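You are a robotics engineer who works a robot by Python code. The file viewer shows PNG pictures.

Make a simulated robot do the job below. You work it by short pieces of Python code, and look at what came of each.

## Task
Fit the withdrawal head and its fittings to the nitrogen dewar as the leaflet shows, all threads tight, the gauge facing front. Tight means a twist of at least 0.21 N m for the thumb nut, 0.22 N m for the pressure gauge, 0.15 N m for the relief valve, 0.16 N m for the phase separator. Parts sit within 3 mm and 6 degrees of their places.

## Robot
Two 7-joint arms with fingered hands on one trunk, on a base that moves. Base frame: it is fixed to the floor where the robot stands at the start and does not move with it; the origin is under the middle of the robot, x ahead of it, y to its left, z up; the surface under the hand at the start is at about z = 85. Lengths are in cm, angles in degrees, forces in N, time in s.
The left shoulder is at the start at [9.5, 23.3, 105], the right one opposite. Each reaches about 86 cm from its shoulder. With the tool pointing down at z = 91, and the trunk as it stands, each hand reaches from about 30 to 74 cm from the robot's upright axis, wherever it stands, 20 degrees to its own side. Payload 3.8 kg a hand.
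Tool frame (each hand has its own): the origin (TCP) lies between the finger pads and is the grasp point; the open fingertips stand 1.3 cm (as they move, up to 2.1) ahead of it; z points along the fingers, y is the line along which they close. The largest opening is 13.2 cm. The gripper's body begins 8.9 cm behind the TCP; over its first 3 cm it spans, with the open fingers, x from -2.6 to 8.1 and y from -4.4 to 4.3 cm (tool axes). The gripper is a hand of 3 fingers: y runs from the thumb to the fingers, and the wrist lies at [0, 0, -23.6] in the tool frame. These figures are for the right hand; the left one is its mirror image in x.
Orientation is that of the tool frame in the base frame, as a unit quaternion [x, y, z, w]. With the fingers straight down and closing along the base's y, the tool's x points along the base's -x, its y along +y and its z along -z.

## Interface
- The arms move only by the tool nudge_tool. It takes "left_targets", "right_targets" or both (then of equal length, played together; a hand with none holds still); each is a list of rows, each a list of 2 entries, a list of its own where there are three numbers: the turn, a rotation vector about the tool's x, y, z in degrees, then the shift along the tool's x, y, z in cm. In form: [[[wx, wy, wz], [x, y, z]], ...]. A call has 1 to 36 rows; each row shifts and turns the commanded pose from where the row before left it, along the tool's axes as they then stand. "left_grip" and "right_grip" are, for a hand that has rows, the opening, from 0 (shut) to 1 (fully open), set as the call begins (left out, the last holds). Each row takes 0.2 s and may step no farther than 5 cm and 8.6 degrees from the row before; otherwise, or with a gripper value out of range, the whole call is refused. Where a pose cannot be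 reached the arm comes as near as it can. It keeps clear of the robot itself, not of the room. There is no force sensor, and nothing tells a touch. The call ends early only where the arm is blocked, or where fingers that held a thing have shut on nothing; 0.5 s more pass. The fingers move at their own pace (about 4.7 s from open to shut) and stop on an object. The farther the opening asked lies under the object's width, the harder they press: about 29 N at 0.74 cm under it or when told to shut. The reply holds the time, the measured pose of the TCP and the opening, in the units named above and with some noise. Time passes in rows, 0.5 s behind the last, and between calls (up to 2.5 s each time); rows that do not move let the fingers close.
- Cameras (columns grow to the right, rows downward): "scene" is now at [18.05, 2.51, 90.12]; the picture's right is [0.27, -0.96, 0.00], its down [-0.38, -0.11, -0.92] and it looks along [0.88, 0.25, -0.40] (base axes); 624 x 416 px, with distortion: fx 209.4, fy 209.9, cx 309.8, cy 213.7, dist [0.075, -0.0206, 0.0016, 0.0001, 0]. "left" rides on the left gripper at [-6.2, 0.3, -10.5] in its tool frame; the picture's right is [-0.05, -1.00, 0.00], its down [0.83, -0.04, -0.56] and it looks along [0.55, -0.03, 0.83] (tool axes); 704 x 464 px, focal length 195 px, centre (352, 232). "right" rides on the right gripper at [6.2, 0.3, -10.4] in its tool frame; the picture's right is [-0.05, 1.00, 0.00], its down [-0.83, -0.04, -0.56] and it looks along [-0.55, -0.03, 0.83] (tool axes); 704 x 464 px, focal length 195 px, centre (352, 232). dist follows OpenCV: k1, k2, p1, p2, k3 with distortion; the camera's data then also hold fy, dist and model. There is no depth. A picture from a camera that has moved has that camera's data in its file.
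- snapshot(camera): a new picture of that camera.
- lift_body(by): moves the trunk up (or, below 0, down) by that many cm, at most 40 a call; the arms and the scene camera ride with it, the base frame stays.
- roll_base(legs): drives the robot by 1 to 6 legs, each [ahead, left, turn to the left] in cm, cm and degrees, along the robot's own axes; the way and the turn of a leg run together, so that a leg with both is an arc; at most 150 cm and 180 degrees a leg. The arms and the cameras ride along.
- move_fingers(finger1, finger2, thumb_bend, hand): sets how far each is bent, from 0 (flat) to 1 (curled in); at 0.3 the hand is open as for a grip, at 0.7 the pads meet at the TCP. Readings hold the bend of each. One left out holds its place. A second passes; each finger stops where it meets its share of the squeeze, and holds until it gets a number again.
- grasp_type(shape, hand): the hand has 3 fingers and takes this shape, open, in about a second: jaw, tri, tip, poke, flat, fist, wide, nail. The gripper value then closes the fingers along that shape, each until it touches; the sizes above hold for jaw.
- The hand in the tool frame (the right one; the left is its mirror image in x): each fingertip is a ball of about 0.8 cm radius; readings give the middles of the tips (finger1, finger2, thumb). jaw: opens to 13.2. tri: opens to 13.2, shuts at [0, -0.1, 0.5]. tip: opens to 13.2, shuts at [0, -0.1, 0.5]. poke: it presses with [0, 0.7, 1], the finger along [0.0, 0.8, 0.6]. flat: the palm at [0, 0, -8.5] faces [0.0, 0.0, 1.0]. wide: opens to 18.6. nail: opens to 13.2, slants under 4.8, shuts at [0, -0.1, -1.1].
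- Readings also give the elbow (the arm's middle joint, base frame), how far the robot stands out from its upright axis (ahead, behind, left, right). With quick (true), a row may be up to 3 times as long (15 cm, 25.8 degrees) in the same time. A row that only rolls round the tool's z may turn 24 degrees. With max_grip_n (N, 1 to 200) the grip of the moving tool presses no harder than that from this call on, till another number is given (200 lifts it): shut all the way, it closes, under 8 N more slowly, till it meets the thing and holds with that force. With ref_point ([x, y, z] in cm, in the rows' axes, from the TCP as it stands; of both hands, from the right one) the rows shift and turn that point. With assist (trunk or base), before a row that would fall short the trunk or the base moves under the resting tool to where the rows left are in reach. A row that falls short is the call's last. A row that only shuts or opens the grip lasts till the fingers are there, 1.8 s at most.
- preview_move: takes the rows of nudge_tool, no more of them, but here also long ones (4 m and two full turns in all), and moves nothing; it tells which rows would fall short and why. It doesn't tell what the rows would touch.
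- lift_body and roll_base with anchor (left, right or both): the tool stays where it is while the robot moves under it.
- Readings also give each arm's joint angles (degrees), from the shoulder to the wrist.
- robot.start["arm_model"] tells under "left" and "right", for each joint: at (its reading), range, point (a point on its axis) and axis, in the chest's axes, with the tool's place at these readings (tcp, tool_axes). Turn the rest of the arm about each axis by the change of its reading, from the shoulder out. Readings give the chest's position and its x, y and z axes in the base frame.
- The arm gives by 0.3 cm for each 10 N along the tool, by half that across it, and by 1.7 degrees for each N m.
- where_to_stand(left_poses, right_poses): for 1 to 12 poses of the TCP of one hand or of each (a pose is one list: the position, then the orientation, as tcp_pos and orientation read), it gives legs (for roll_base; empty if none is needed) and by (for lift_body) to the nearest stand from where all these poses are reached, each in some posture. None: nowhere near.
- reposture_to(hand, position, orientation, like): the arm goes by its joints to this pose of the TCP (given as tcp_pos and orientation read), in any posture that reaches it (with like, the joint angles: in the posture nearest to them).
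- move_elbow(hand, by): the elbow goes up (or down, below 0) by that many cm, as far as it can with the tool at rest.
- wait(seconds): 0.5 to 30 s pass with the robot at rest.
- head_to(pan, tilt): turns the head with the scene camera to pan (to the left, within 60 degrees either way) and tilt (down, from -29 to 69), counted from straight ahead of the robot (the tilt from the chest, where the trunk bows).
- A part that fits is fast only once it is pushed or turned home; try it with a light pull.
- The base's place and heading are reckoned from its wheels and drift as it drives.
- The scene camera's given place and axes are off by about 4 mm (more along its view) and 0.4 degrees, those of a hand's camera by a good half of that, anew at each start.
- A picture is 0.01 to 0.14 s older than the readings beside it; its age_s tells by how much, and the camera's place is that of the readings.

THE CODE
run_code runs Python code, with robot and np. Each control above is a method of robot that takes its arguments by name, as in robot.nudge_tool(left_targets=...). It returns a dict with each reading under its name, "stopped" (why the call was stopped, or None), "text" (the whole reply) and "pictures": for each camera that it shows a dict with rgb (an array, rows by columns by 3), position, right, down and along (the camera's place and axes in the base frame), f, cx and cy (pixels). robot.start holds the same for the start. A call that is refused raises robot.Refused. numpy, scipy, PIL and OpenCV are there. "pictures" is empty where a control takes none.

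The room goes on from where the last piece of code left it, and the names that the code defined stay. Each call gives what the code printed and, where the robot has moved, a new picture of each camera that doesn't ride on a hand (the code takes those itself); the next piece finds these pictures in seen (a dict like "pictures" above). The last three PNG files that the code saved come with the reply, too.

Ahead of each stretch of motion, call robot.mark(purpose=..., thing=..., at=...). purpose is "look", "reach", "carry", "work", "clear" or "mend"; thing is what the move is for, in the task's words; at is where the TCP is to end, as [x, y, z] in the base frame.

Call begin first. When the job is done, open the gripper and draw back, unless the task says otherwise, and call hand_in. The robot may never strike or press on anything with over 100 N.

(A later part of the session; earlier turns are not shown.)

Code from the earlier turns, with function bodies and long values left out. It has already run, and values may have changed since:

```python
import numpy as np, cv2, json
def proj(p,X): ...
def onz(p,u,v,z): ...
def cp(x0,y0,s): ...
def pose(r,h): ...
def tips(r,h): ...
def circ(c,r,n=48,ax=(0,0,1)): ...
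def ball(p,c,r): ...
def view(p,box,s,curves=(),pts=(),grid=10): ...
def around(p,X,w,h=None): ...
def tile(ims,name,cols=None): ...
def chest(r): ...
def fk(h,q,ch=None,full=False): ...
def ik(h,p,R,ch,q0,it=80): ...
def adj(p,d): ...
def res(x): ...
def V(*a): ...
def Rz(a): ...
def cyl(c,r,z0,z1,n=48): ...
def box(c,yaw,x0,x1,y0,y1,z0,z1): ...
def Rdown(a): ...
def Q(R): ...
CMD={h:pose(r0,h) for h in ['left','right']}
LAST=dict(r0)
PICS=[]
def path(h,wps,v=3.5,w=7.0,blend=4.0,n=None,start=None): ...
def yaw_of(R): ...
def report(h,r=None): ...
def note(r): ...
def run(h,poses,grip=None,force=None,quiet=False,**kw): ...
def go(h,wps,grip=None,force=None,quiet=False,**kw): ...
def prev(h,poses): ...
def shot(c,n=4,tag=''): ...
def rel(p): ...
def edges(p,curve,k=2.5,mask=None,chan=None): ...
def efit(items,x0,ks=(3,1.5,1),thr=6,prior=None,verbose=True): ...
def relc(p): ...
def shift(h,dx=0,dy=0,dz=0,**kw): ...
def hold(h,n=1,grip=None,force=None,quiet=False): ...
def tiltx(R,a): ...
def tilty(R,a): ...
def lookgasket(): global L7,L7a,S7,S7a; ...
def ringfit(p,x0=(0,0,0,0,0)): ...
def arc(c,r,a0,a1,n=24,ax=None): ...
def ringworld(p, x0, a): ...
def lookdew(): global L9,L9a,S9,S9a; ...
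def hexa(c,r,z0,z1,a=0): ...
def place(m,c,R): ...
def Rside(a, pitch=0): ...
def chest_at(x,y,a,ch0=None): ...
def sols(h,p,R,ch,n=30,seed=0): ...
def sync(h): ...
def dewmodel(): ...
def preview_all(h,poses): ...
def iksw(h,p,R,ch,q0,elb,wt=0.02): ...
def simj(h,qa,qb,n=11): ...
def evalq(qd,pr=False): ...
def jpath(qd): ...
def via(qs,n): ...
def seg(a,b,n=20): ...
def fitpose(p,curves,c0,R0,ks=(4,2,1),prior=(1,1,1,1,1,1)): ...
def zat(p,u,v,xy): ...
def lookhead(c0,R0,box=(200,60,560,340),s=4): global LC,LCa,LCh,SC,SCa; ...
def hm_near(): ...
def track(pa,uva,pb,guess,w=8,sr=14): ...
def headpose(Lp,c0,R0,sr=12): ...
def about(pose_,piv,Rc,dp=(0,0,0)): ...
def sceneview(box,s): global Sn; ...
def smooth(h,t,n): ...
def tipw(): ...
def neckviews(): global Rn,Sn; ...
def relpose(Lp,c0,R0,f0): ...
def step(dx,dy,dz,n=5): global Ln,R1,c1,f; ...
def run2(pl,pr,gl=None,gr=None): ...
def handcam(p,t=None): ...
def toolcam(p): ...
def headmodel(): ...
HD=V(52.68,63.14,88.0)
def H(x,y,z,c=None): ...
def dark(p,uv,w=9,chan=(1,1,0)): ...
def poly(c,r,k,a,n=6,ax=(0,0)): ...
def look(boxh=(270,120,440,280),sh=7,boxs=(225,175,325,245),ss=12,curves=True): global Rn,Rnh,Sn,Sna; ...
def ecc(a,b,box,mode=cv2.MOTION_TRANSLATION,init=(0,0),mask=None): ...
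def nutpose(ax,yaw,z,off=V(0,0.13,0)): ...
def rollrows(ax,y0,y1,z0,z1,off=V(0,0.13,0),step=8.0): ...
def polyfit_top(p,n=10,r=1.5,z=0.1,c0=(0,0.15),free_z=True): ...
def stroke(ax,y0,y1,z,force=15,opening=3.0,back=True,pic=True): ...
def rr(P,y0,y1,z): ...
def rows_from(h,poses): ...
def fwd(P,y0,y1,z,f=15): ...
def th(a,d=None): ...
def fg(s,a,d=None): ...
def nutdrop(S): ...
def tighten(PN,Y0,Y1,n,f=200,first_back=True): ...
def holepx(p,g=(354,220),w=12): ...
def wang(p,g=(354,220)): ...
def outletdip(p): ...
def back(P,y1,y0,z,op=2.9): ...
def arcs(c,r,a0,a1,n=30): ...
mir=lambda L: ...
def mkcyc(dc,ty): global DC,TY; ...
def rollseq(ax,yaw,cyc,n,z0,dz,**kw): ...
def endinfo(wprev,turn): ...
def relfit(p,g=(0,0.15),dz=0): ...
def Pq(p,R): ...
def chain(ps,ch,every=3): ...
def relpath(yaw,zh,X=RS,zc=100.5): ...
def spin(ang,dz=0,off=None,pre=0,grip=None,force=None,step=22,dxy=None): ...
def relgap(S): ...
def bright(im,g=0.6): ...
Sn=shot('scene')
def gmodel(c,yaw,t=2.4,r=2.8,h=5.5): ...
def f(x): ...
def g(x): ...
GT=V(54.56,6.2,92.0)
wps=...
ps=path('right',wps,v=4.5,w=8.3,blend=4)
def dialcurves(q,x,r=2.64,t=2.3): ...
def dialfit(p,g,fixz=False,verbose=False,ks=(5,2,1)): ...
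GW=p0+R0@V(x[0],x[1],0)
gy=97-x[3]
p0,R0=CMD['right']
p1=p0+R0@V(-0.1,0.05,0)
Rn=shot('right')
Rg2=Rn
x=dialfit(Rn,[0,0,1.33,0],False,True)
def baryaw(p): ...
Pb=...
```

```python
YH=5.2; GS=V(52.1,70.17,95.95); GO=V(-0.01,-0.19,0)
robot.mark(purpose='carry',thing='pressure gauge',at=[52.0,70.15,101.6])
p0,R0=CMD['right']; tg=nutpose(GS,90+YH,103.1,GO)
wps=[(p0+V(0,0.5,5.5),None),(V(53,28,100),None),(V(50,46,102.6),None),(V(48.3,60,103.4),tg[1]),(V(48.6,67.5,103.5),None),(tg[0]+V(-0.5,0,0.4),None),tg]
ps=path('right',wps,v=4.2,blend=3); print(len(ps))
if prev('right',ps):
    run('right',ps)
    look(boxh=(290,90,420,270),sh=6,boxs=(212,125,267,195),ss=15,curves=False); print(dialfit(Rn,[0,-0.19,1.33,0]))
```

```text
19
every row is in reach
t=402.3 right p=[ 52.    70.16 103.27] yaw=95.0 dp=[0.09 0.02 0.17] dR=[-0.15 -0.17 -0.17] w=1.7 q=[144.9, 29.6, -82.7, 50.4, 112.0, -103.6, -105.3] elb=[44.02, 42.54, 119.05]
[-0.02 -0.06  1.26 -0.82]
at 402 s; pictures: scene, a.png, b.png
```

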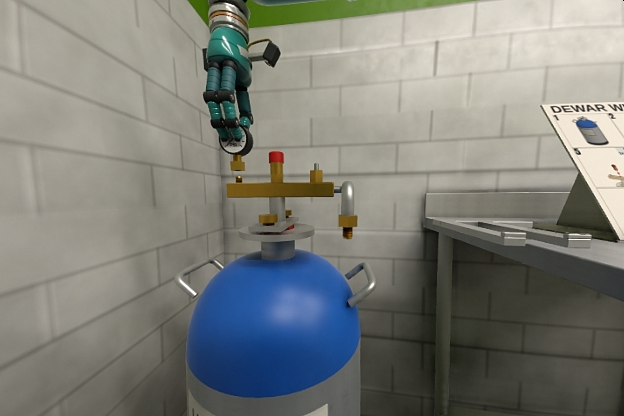

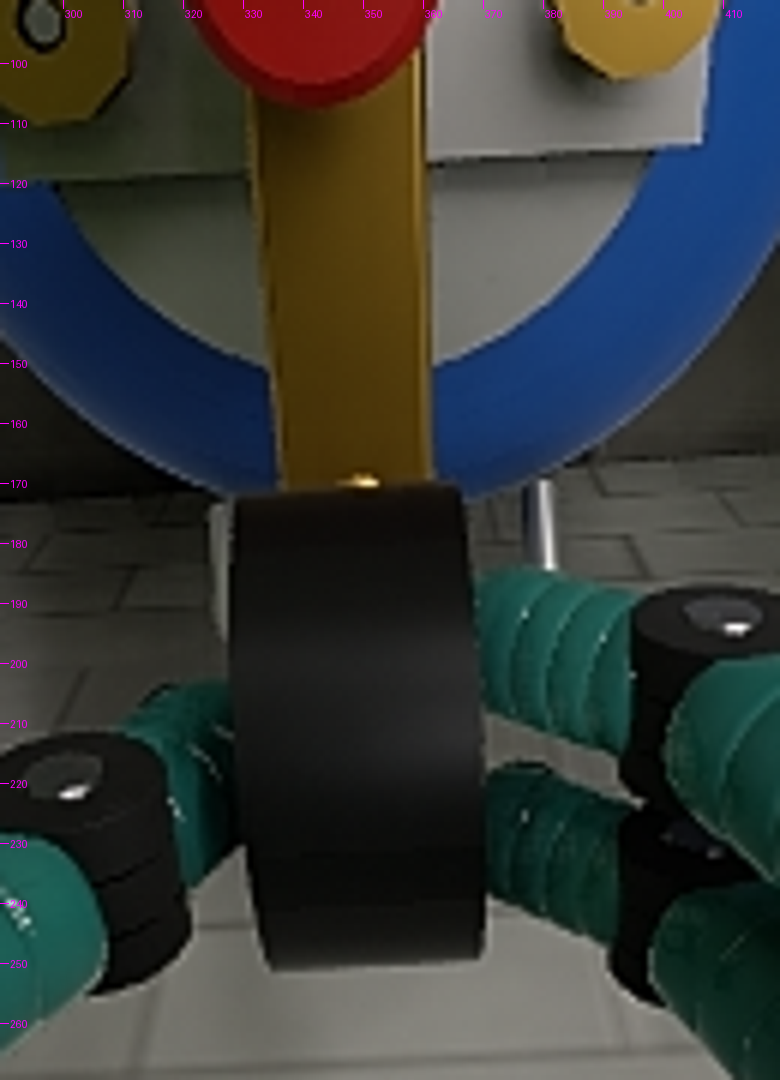

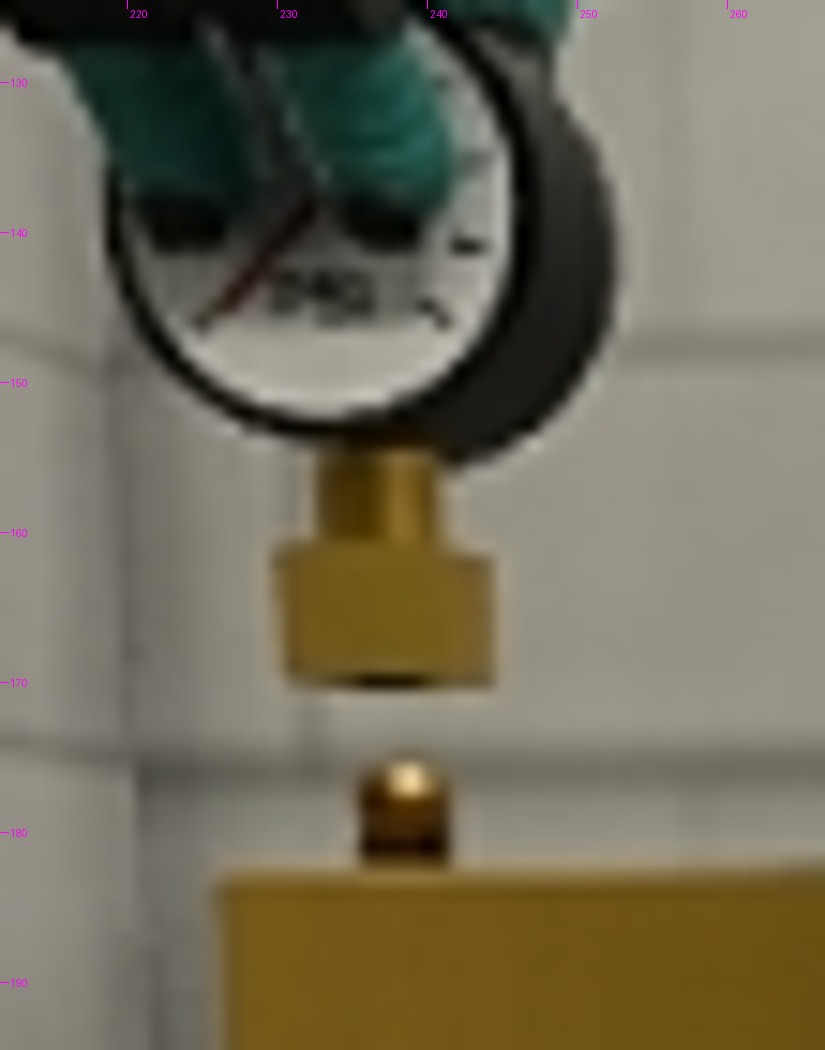

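```python
q=toolcam(Rn)
def barfit(p,z,g=(-0.1,0,1.2),rng=(1.2,5.0)):
    q=toolcam(p)
    def e(x,s): t=np.linspace(rng[0],rng[1],25); return np.c_[t,x[0]+s*x[2]+t*np.tan(np.radians(x[1])),np.full(25,z)]
    return efit([(q,lambda x:e(x,1)),(q,lambda x:e(x,-1))],g,ks=(4,2,1))
b=barfit(Rn,8.7)
for r in (173,176,246,249):
    L=[ (p['rgb'][r,318:380].astype(float).sum(1)) for p in (Rg2,Rn)]
    print(r,[ (318.5+np.argmin(np.diff(l)[:25]), 318.5+35+np.argmax(np.diff(l)[35:])) for l in L])
print(proj(Sna,GS),proj(Sna,GS+V(0,0,0.85)),proj(Sna,GS+V(0.1,0,0)),proj(Sna,GS+V(0,0.1,0)))
bright(view(q,(310,155,390,260),10,dialcurves(q,dialfit(Rn,[0,-0.19,1.33,0]))),0.5).save('a.png')
```

```text
fit [-0.24, 0.962, 1.264] med 0.15 [24, 24]
173 [(np.float64(327.5), np.float64(365.5)), (np.float64(328.5), np.float64(366.5))]
176 [(np.float64(326.5), np.float64(365.5)), (np.float64(328.5), np.float64(377.5))]
246 [(np.float64(331.5), np.float64(367.5)), (np.float64(332.5), np.float64(370.5))]
249 [(np.float64(332.5), np.float64(367.5)), (np.float64(333.5), np.float64(369.5))]
[[238.75 175.69]] [[238.53 170.87]] [[239.06 175.74]] [[238.25 175.71]]
at 402 s; pictures: a.png
```

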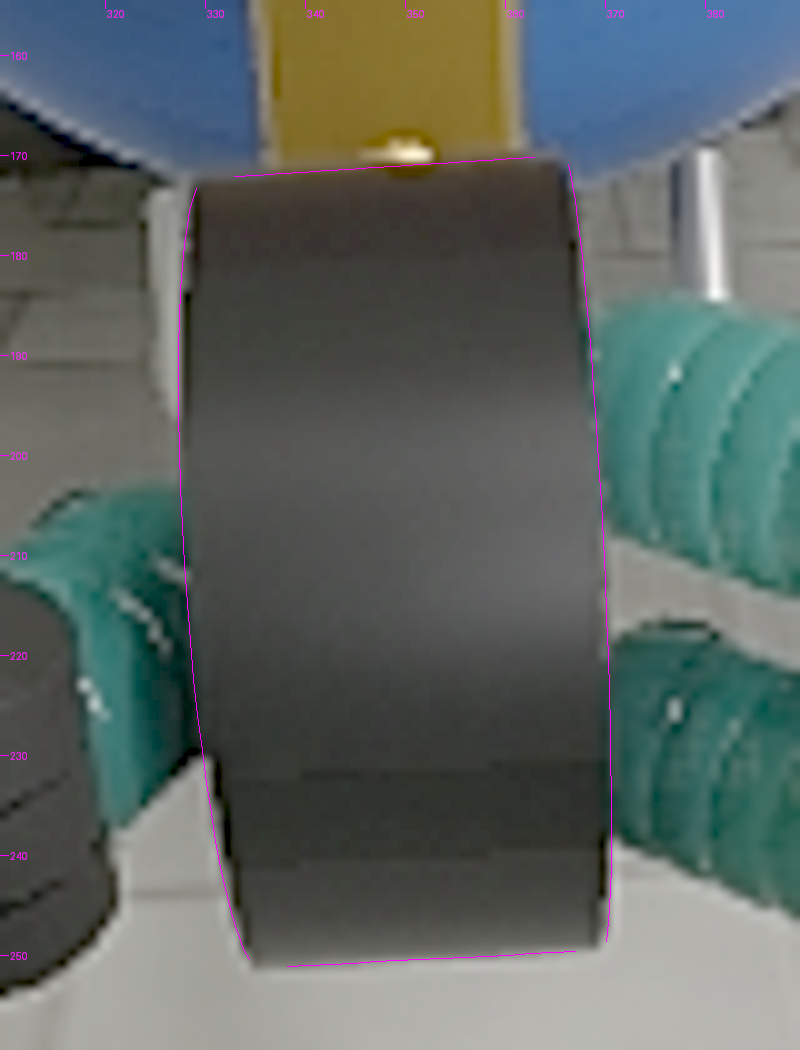

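```python
p0,R0=CMD['right']; GO=V(-0.02,-0.08,0); ax=p0+R0@GO+V(0.16,-0.09,0); Sprev=Sn
run('right',[nutpose(ax,97.2,p0[2]-z,GO) for z in (0.25,0.65,1.0,1.3,1.55,1.72)])
look(boxh=(290,90,420,270),sh=6,boxs=(212,125,267,195),ss=15,curves=False); print(dialfit(Rn,[0,-0.1,1.33,0])); barfit(Rn,7.1,(-0.1,3,1.26),(1.3,4.8))
```

```text
t=403.7 right p=[ 52.13  70.16 101.56] yaw=97.3 dp=[0.06 0.11 0.18] dR=[ 0.01 -0.16  0.09] w=1.71 q=[143.0, 30.7, -82.3, 53.7, 111.0, -101.9, -105.9] elb=[45.01, 41.97, 117.85]
[-0.04 -0.1   1.28 -0.48]
fit [-0.106, 2.783, 1.275] med 0.18 [24, 19]
at 404 s; pictures: scene, a.png, b.png
```

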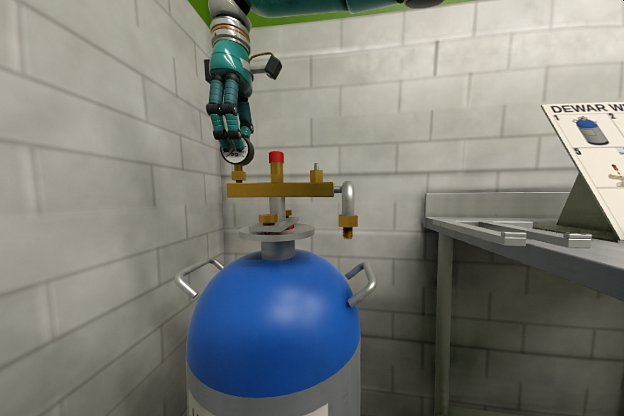

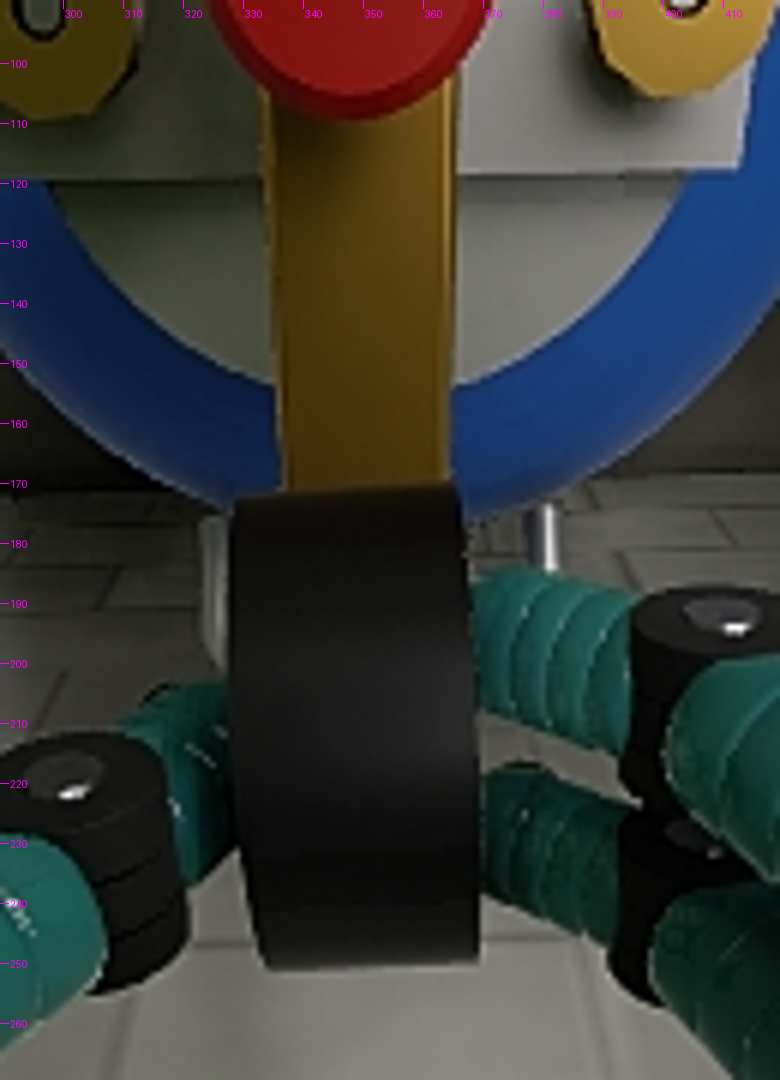

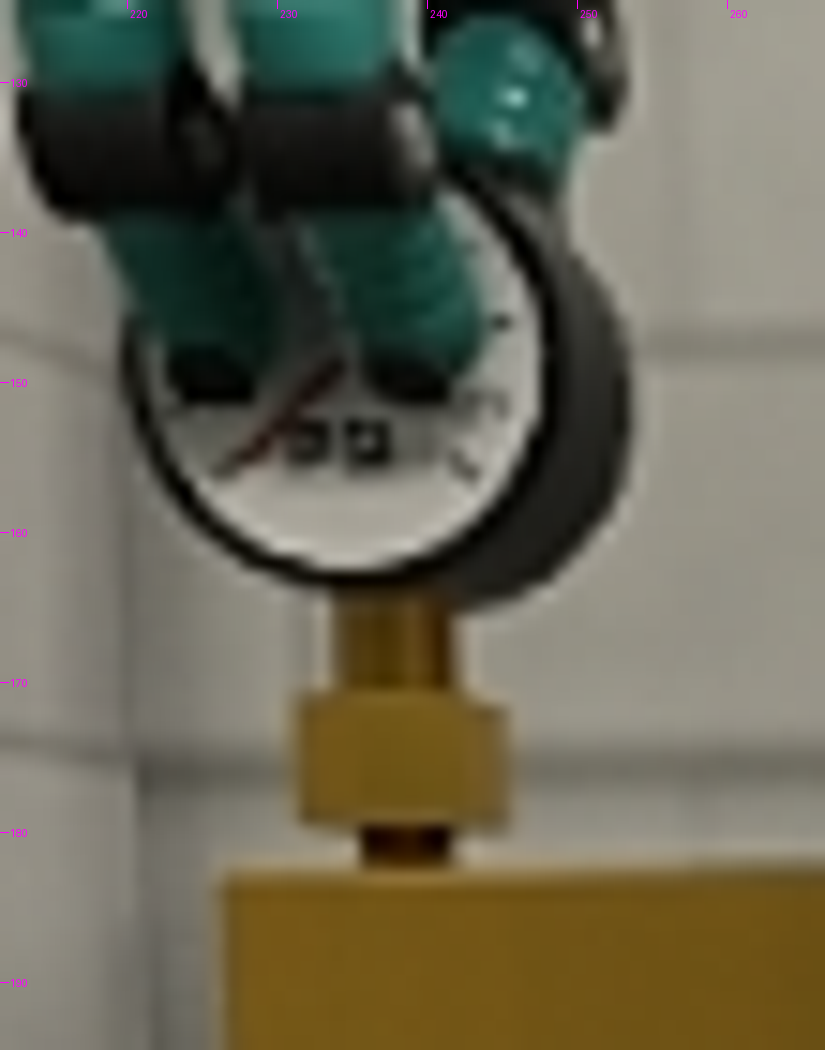

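```python
robot.mark(purpose='work',thing='pressure gauge',at=[52.1,70.1,101.0])
GO=V(-0.03,-0.1,0)
p0,R0=CMD['right']; run('right',[(p0+V(0,0,-0.15),R0)],quiet=True)
p=shot('right',1); print(dialfit(p,[0,-0.1,1.33,0]),yaw_of(handcam(p)['Rt'])); barfit(p,7.05,(-0.1,3,1.26),(1.3,4.8))
spin(270,dz=0.02,off=GO)
look(boxh=(290,130,420,290),sh=6,boxs=(212,125,297,195),ss=13,curves=False); print(dialfit(Rn,[0,-0.1,1.33,0]),LAST['right_fingertips'])
```

```text
[-0.03 -0.1   1.25 -0.42] 97.26881375142547
fit [-0.097, 2.703, 1.27] med 0.21 [24, 21]
t=407.3 right p=[ 52.11  70.02 101.46] yaw=-173.0 dp=[-0.1   0.02  0.25] dR=[ 0.12 -0.11 -0.2 ] w=1.79 q=[155.3, 29.4, -111.9, 54.0, 136.2, -89.8, 156.4] elb=[41.52, 41.91, 122.89]
[-0.02 -0.11  1.33 -1.23] [[1.16, 1.54, 0.49], [-1.23, 1.6, 0.48], [-0.03, -1.79, 0.49]]
at 407 s; pictures: scene, a.png, b.png
```

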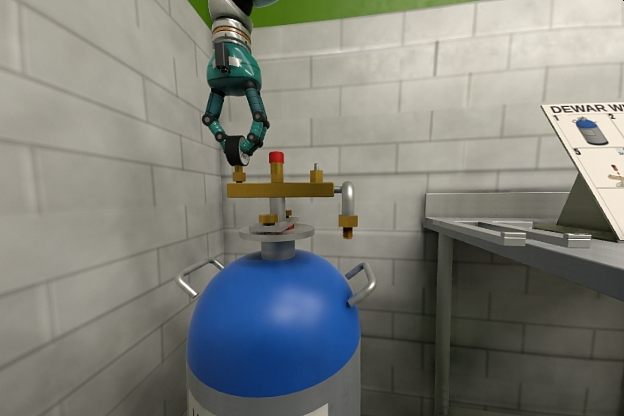

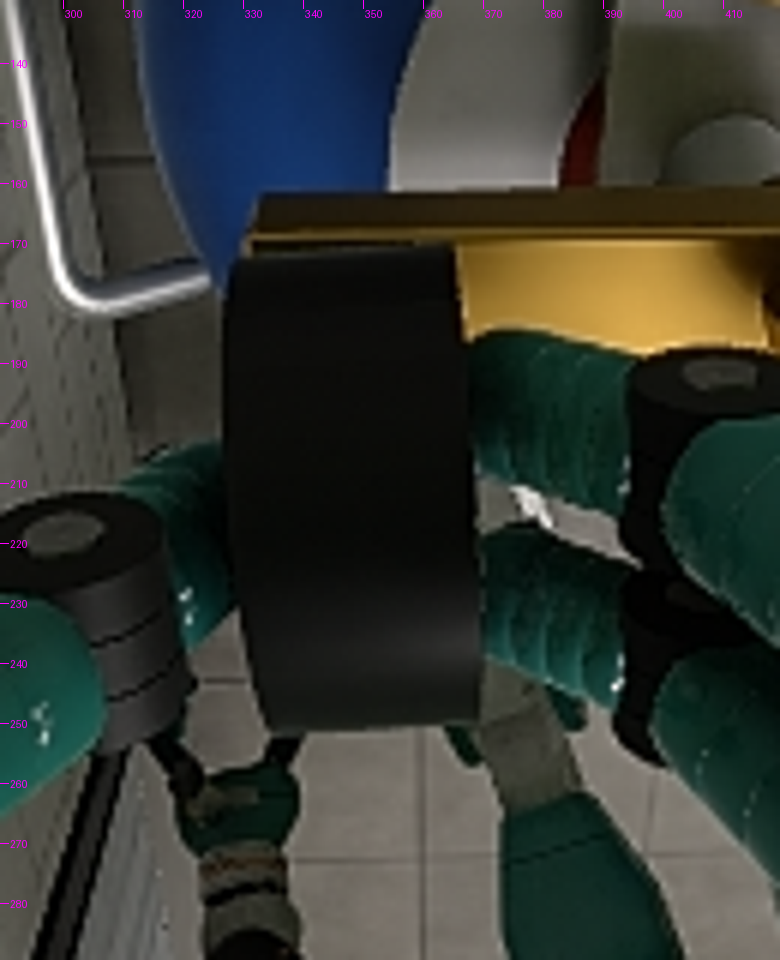

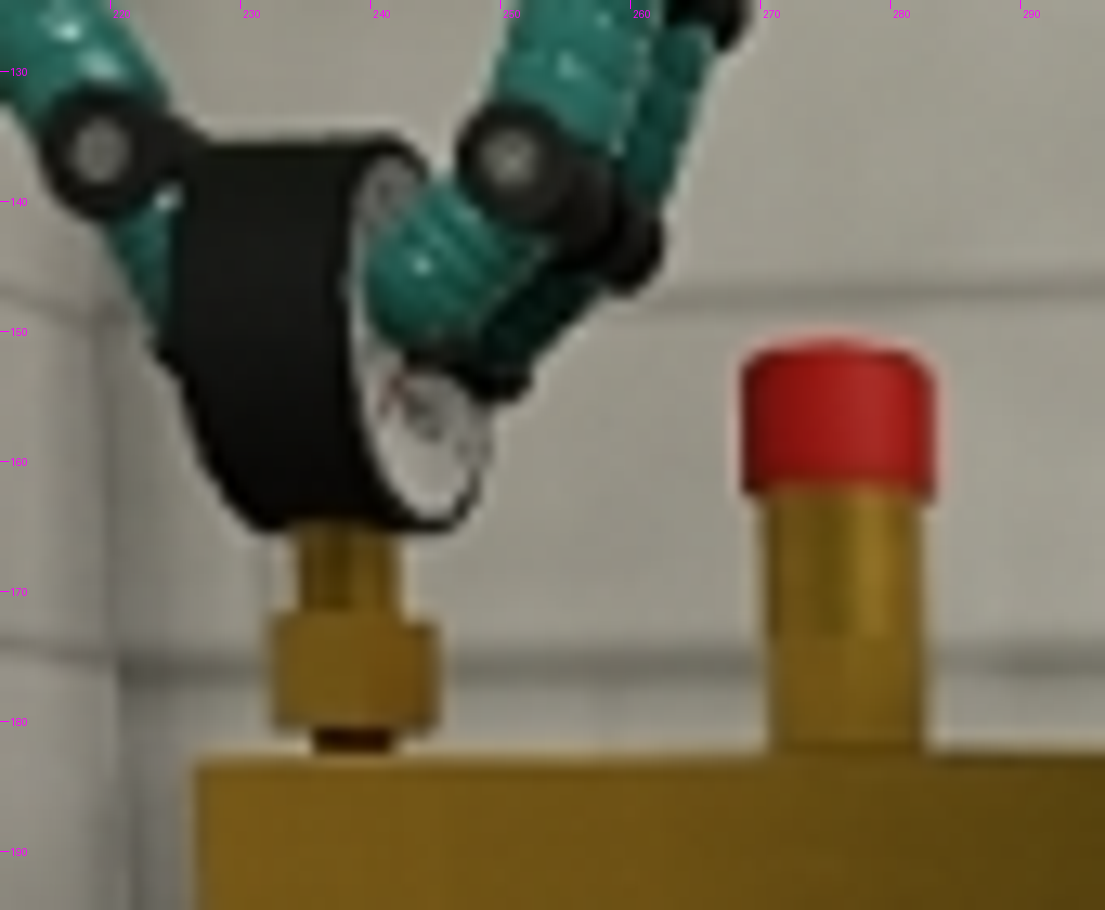

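```python
Sg1=Sn
spin(-270,dz=-0.05,off=GO,pre=1,grip=6.7)
look(boxh=(260,130,450,290),sh=6,boxs=(202,115,297,195),ss=12,curves=False); x=dialfit(Rn,[0,-0.1,1.33,90]); print(x,LAST['right_fingertips'])
bright(view(toolcam(Rn),(260,130,450,290),6,[circ(V(0,-0.1,1.33)+V(s*1.15,0,0),2.64,ax=(1,0,0)) for s in (1,-1)])).save('a.png')
```

```text
t=411.8 right p=[ 51.92  69.99 101.32] yaw=97.4 dp=[-0.15 -0.06  0.06] dR=[0.16 0.01 0.18] w=6.65 q=[141.6, 31.1, -79.5, 54.8, 108.9, -102.8, -105.2] elb=[45.44, 41.58, 117.53]
[-0.4  -0.02  1.81 86.79] [[1.24, 4.1, 0.51], [-1.25, 4.07, 0.52], [0.06, -4.22, 0.43]]
at 412 s; pictures: scene, b.png, a.png
```

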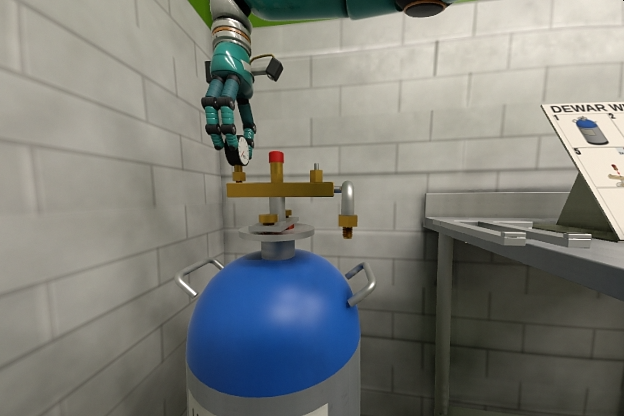

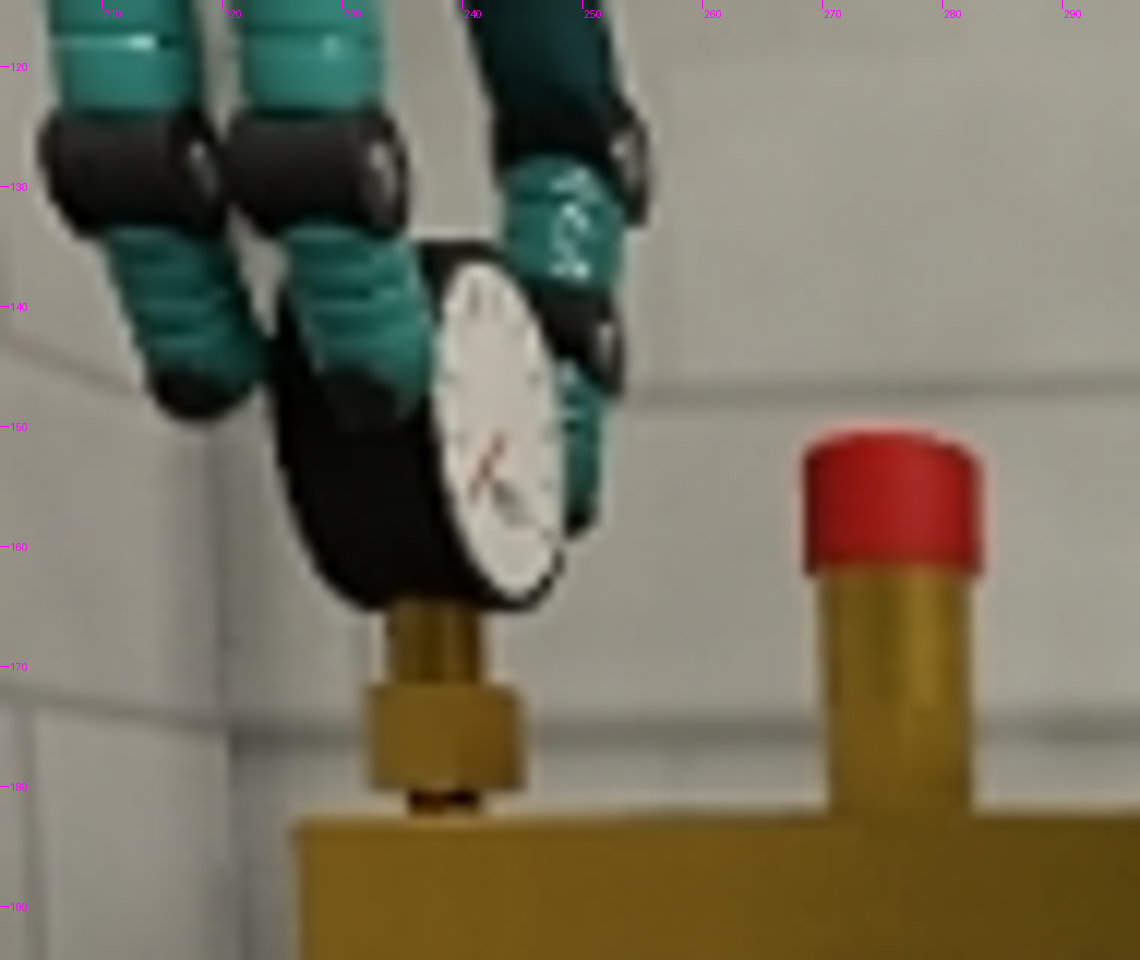

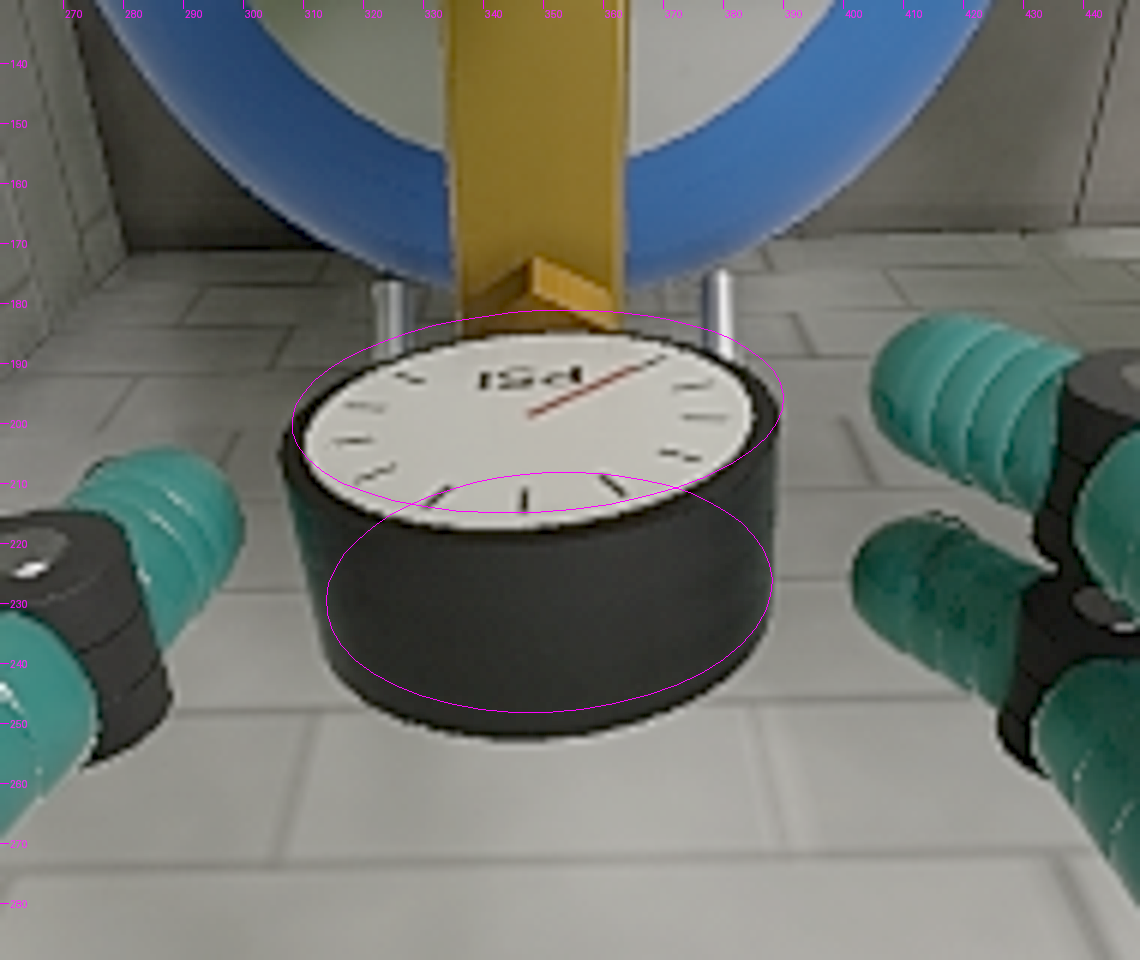

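```python
p0,R0=CMD['right']; run('right',[(p0+R0@V(-0.17,-0.07,0.05),R0)]*3,grip=0,force=15,quiet=True); print(LAST['right_fingertips'])
GO=V(0,-0.08,0)
spin(270,dz=0.08,off=GO)
look(boxh=(260,130,450,290),sh=6,boxs=(202,115,297,195),ss=12,curves=False); print(LAST['right_fingertips'])
def ggap(S,c=(236,241)):
    im=S['rgb'].astype(float); a=ecc(Sg1,S,(300,160,365,245))[0]
    pr=im[176:186,[233,243,244]][...,2].mean(1); return (pr-pr.min()).sum()/(im[179,250,2]-pr.min())/5.7
print(ggap(Sg1),ggap(Sn))
```

```text
[[1.21, 3.11, 0.59], [-1.15, 3.24, 0.57], [0.0, -3.49, 0.43]]
t=416.1 right p=[ 52.02  70.04 101.17] yaw=-173.1 dp=[-0.19 -0.12  0.04] dR=[-0.13  0.22 -0.32] w=4.58 q=[154.8, 29.2, -111.1, 53.6, 135.6, -90.4, 156.8] elb=[41.59, 42.11, 122.58]
[[1.2, 3.08, 0.51], [-1.26, 3.11, 0.53], [-0.01, -3.17, 0.36]]
0.35087719298245623 0.3398433189892971
at 416 s; pictures: scene, a.png, b.png
```

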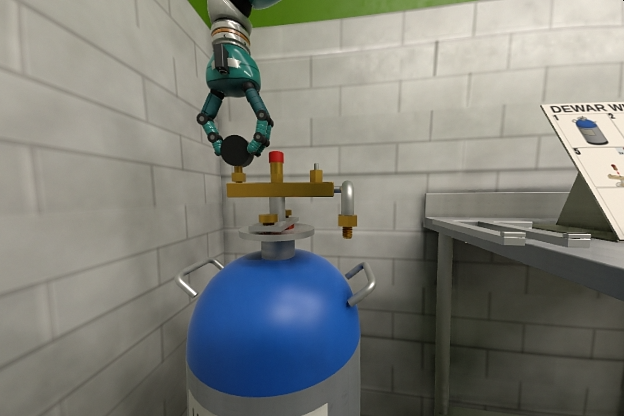

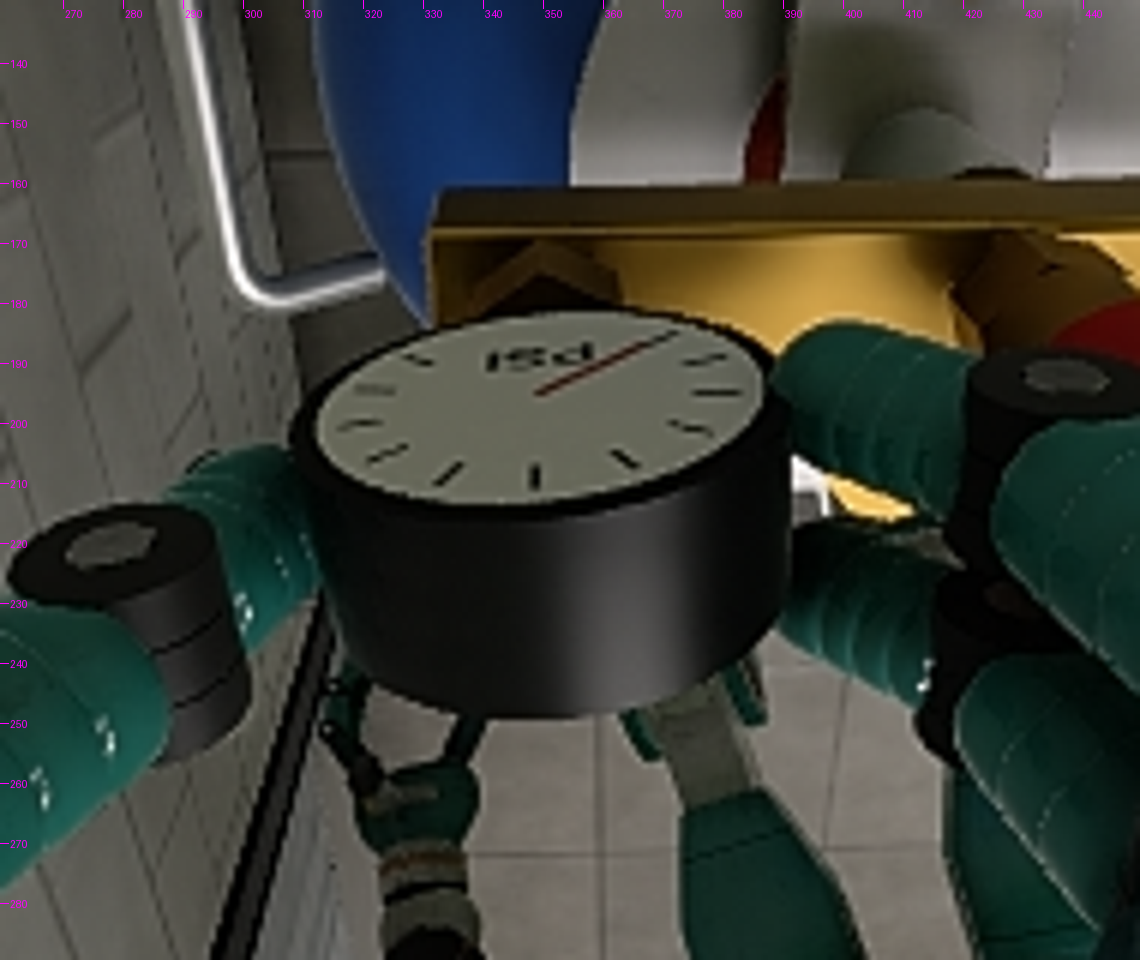

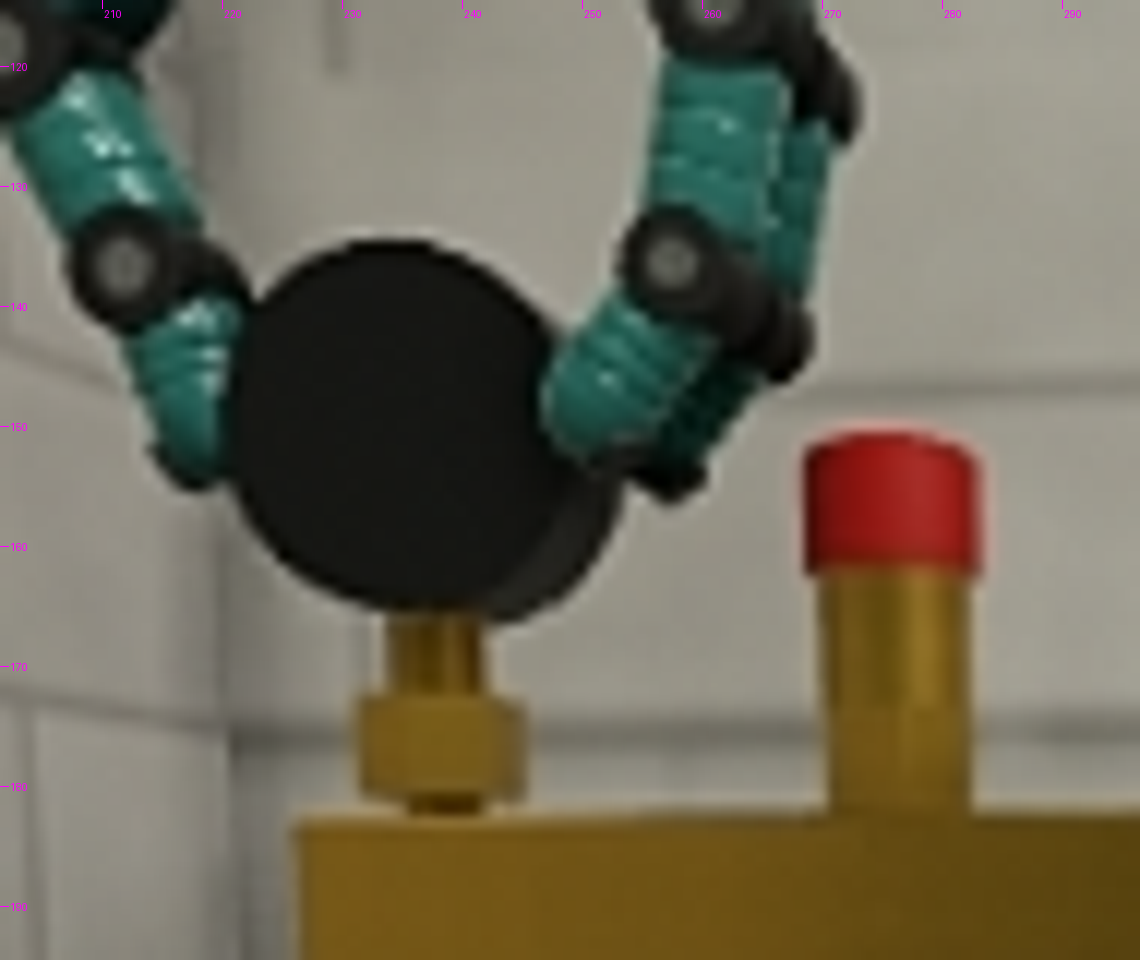

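```python
Sg2=Sn
spin(-270,dz=0.03,off=GO,pre=1,grip=6.6)
p=shot('right',2); x=dialfit(p,[0,-0.1,1.3,0]); print(x)
p0,R0=CMD['right']; run('right',[(p0+R0@V(x[0],x[1]+0.1,0.03),R0)]+[(p0+R0@V(x[0],x[1]+0.1,0.03),R0)]*6,grip=0,force=15,quiet=True); print(LAST['t'],LAST['right_fingertips'])
GO=V(0,-0.1,0)
spin(270,dz=0.1,off=GO)
look(boxh=(260,130,450,290),sh=6,boxs=(202,115,297,195),ss=12,curves=False); print(dialfit(Rn,[0,-0.1,1.3,0]),LAST['right_fingertips'])
Sg0=[p for p in PICS if p['cam']=='scene' and p['rd']['t']==403.7][0]
tile([view(p,(225,158,255,190),12) for p in (Sg0,Sg1,Sg2,Sn)],'b.png',4)
```

```text
t=420.5 right p=[ 52.19  70.14 101.25] yaw=96.9 dp=[ 0.07 -0.09  0.15] dR=[-0.01  0.16 -0.31] w=6.54 q=[141.3, 30.3, -79.4, 53.5, 108.6, -102.8, -105.3] elb=[45.39, 42.26, 117.22]
[ 0.14 -0.07  1.13 -2.34]
422.4 [[1.28, 1.81, 0.47], [-1.26, 1.81, 0.66], [0.0, -1.98, 0.39]]
t=425.7 right p=[ 52.14  70.14 101.09] yaw=-173.1 dp=[-0.08  0.14  0.12] dR=[ 0.01 -0.23 -0.32] w=1.9 q=[154.6, 29.7, -110.7, 54.8, 134.8, -89.5, 157.3] elb=[41.91, 42.1, 122.82]
[-0.   -0.06  1.08 -4.19] [[1.12, 1.63, 0.52], [-1.23, 1.62, 0.5], [0.0, -1.77, 0.4]]
at 427 s; pictures: scene, a.png, b.png
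```

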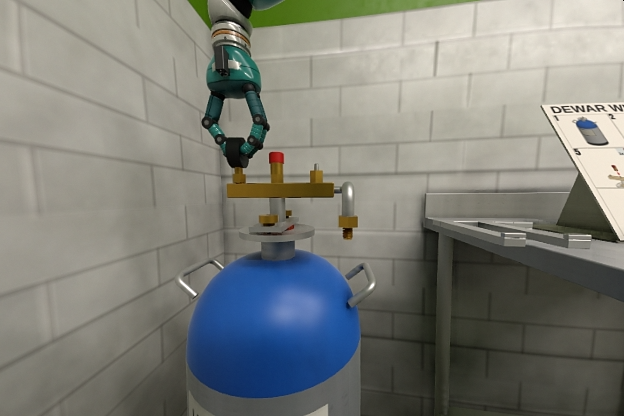

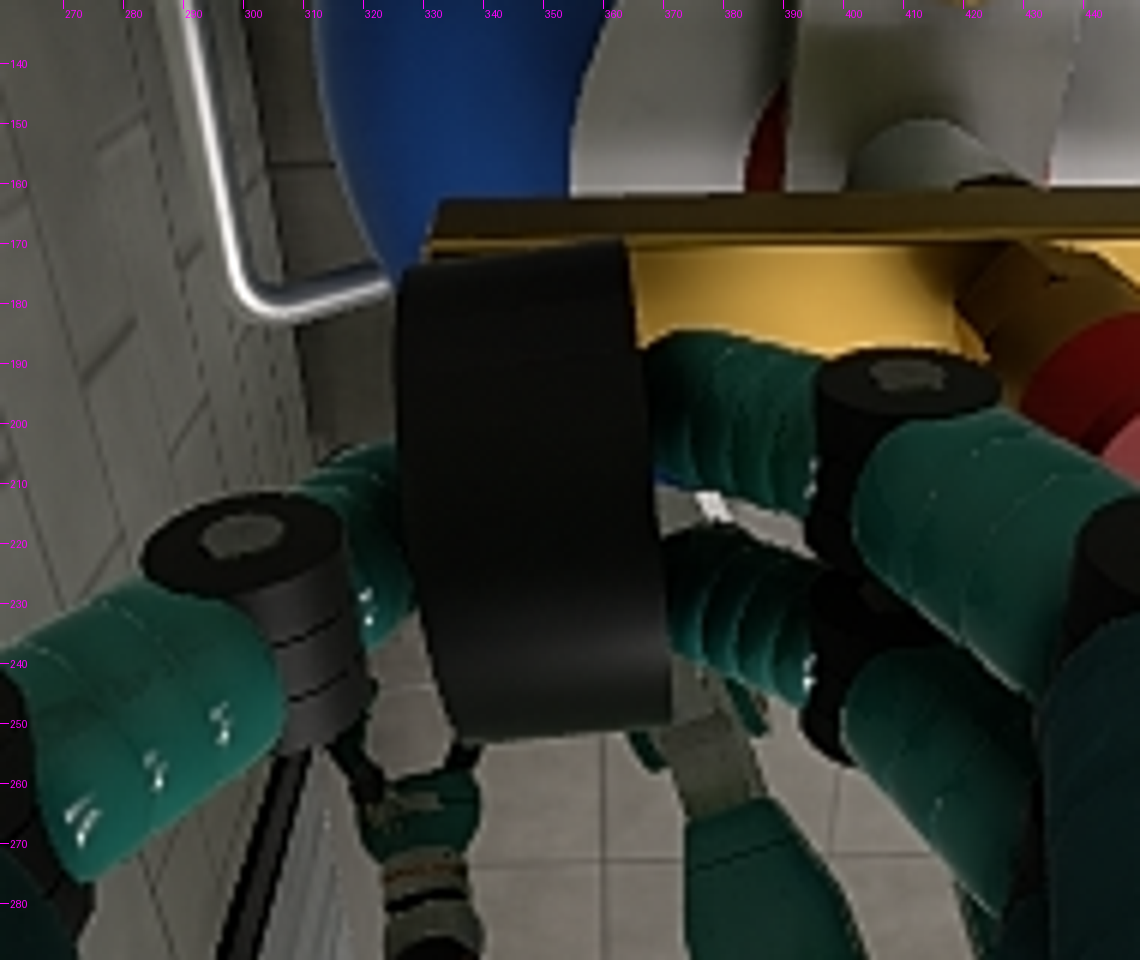

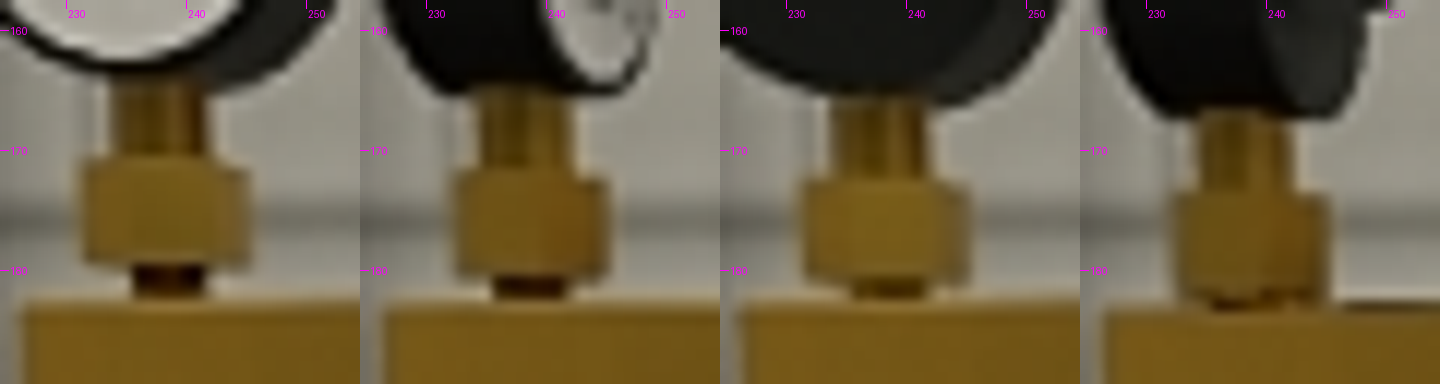

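```python
spin(-274,dz=-0.08,off=GO,pre=1,grip=6.6)
def facefit(p,g=(0,-0.1,1.2,0),verbose=False):
    q=toolcam(p)
    def c(x):
        a=np.radians(x[3]); n=V(np.cos(a),np.sin(a),0); return circ(V(*x[:3])+1.17*n,2.41,60,ax=n)
    x=efit([(q,c)],g,ks=(4,2,1),prior=(5,5,5,50),verbose=verbose); return x,c(x)
p=shot('right',2); bright(view(p,(260,130,450,290),6,[])).save('a.png')
def backfit(p,g=(0,-0.1,1.2,0)):
    q=toolcam(p)
    def c(x,s,a0,a1):
        a=np.radians(x[3]); n=V(np.cos(a),np.sin(a),0); w=V(-np.sin(a),np.cos(a),0); b=np.radians(np.linspace(a0,a1,40))[:,None]
        return V(*x[:3])+s*1.15*n+2.64*(np.cos(b)*w+np.sin(b)*V(0,0,1))
    x=efit([(q,lambda x:c(x,1,0,180)),(q,lambda x:c(x,-1,200,340))],g,ks=(4,2,1),prior=(5,5,5,50),verbose=False); return x,[c(x,1,0,180),c(x,-1,200,340)]
x,cv=backfit(p); print(x); bright(view(toolcam(p),(260,130,450,290),6,cv)).save('a.png')
```

```text
t=431.2 right p=[ 52.1   70.07 101.02] yaw=101.0 dp=[-0.01 -0.01 -0.03] dR=[ 0.16  0.02 -0.17] w=6.57 q=[140.6, 31.0, -78.0, 55.0, 107.5, -103.1, -108.6] elb=[45.68, 41.75, 117.33]
[-0.02 -0.14  1.13 -0.18]
at 431 s; pictures: scene, a.png
```

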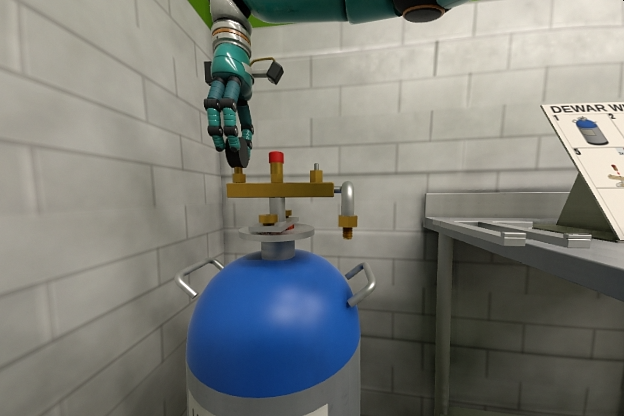

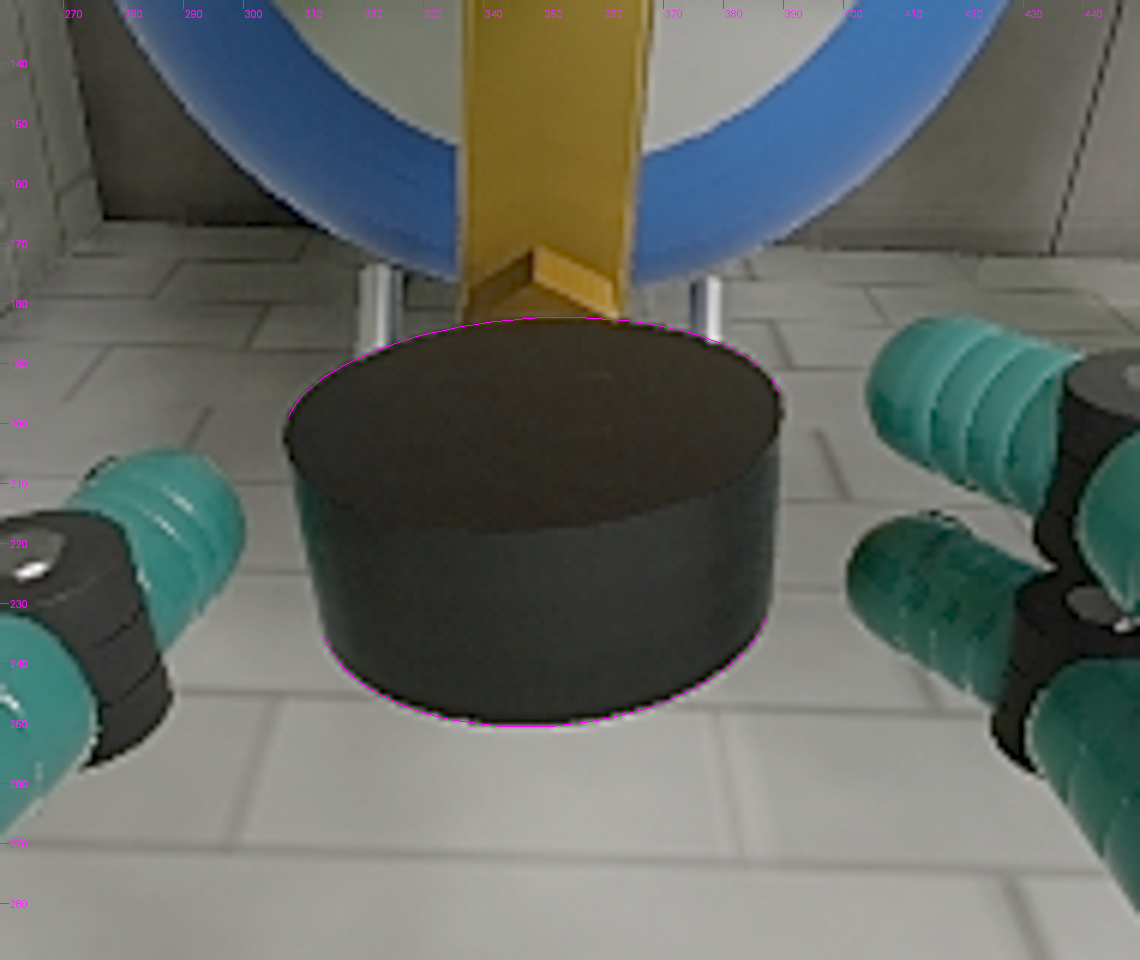

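```python
GO=V(-0.02,-0.12,0)
def ginfo():
    global Rn
    shot('scene',1); Rn=shot('right',2); x,cv=backfit(Rn); hy=yaw_of(handcam(Rn)['Rt']); cy=yaw_of(CMD['right'][1])
    dfl=(hy-cy+180)%360-180; face=(hy-x[3])%360
    print(x,'defl %.2f'%dfl,'dial faces %.1f'%face,LAST['right_fingertips']); bright(view(toolcam(Rn),(260,130,450,290),6,cv)).save('a.png'); return x,dfl,face
spin(165,dz=0.04,off=GO,pre=1,grip=0,force=20); x,dfl,face=ginfo()
if x[3]>-4: spin(55,off=GO); x,dfl,face=ginfo()
if x[3]>-4: spin(32,off=GO); x,dfl,face=ginfo()
view(shot('scene'),(202,115,297,195),12).save('b.png')
```

```text
t=434.8 right p=[ 52.23  70.19 101.  ] yaw=-64.2 dp=[-0.09 -0.01 -0.01] dR=[ 0.04 -0.16 -0.37] w=4.59 q=[148.2, 30.8, -95.6, 53.7, 121.9, -95.9, 52.5] elb=[43.66, 41.98, 120.16]
[-0.04 -0.11  1.14 -0.92] defl -0.39 dial faces 296.7 [[1.17, 2.98, 0.48], [-1.27, 3.02, 0.49], [0.01, -3.24, 0.38]]
t=436.9 right p=[ 52.3   70.1  101.09] yaw=-119.1 dp=[-0.04  0.01  0.08] dR=[ 0.    0.   -0.27] w=4.59 q=[151.2, 30.3, -103.0, 53.6, 128.3, -93.0, 105.2] elb=[42.79, 41.87, 121.36]
[-0.05 -0.11  1.15 -0.76] defl -0.28 dial faces 241.7 [[1.17, 2.98, 0.48], [-1.27, 3.02, 0.49], [0.01, -3.24, 0.38]]
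t=439.1 right p=[ 52.27  70.05 101.07] yaw=-150.9 dp=[-0.03  0.02  0.06] dR=[ 0.06 -0.22 -0.13] w=4.59 q=[153.2, 30.1, -107.4, 54.5, 131.8, -90.9, 136.1] elb=[42.34, 41.82, 121.81]
[-0.05 -0.11  1.16 -1.18] defl -0.02 dial faces 210.4 [[1.17, 2.98, 0.48], [-1.27, 3.02, 0.49], [0.01, -3.24, 0.38]]
at 441 s; pictures: scene, a.png, b.png
```

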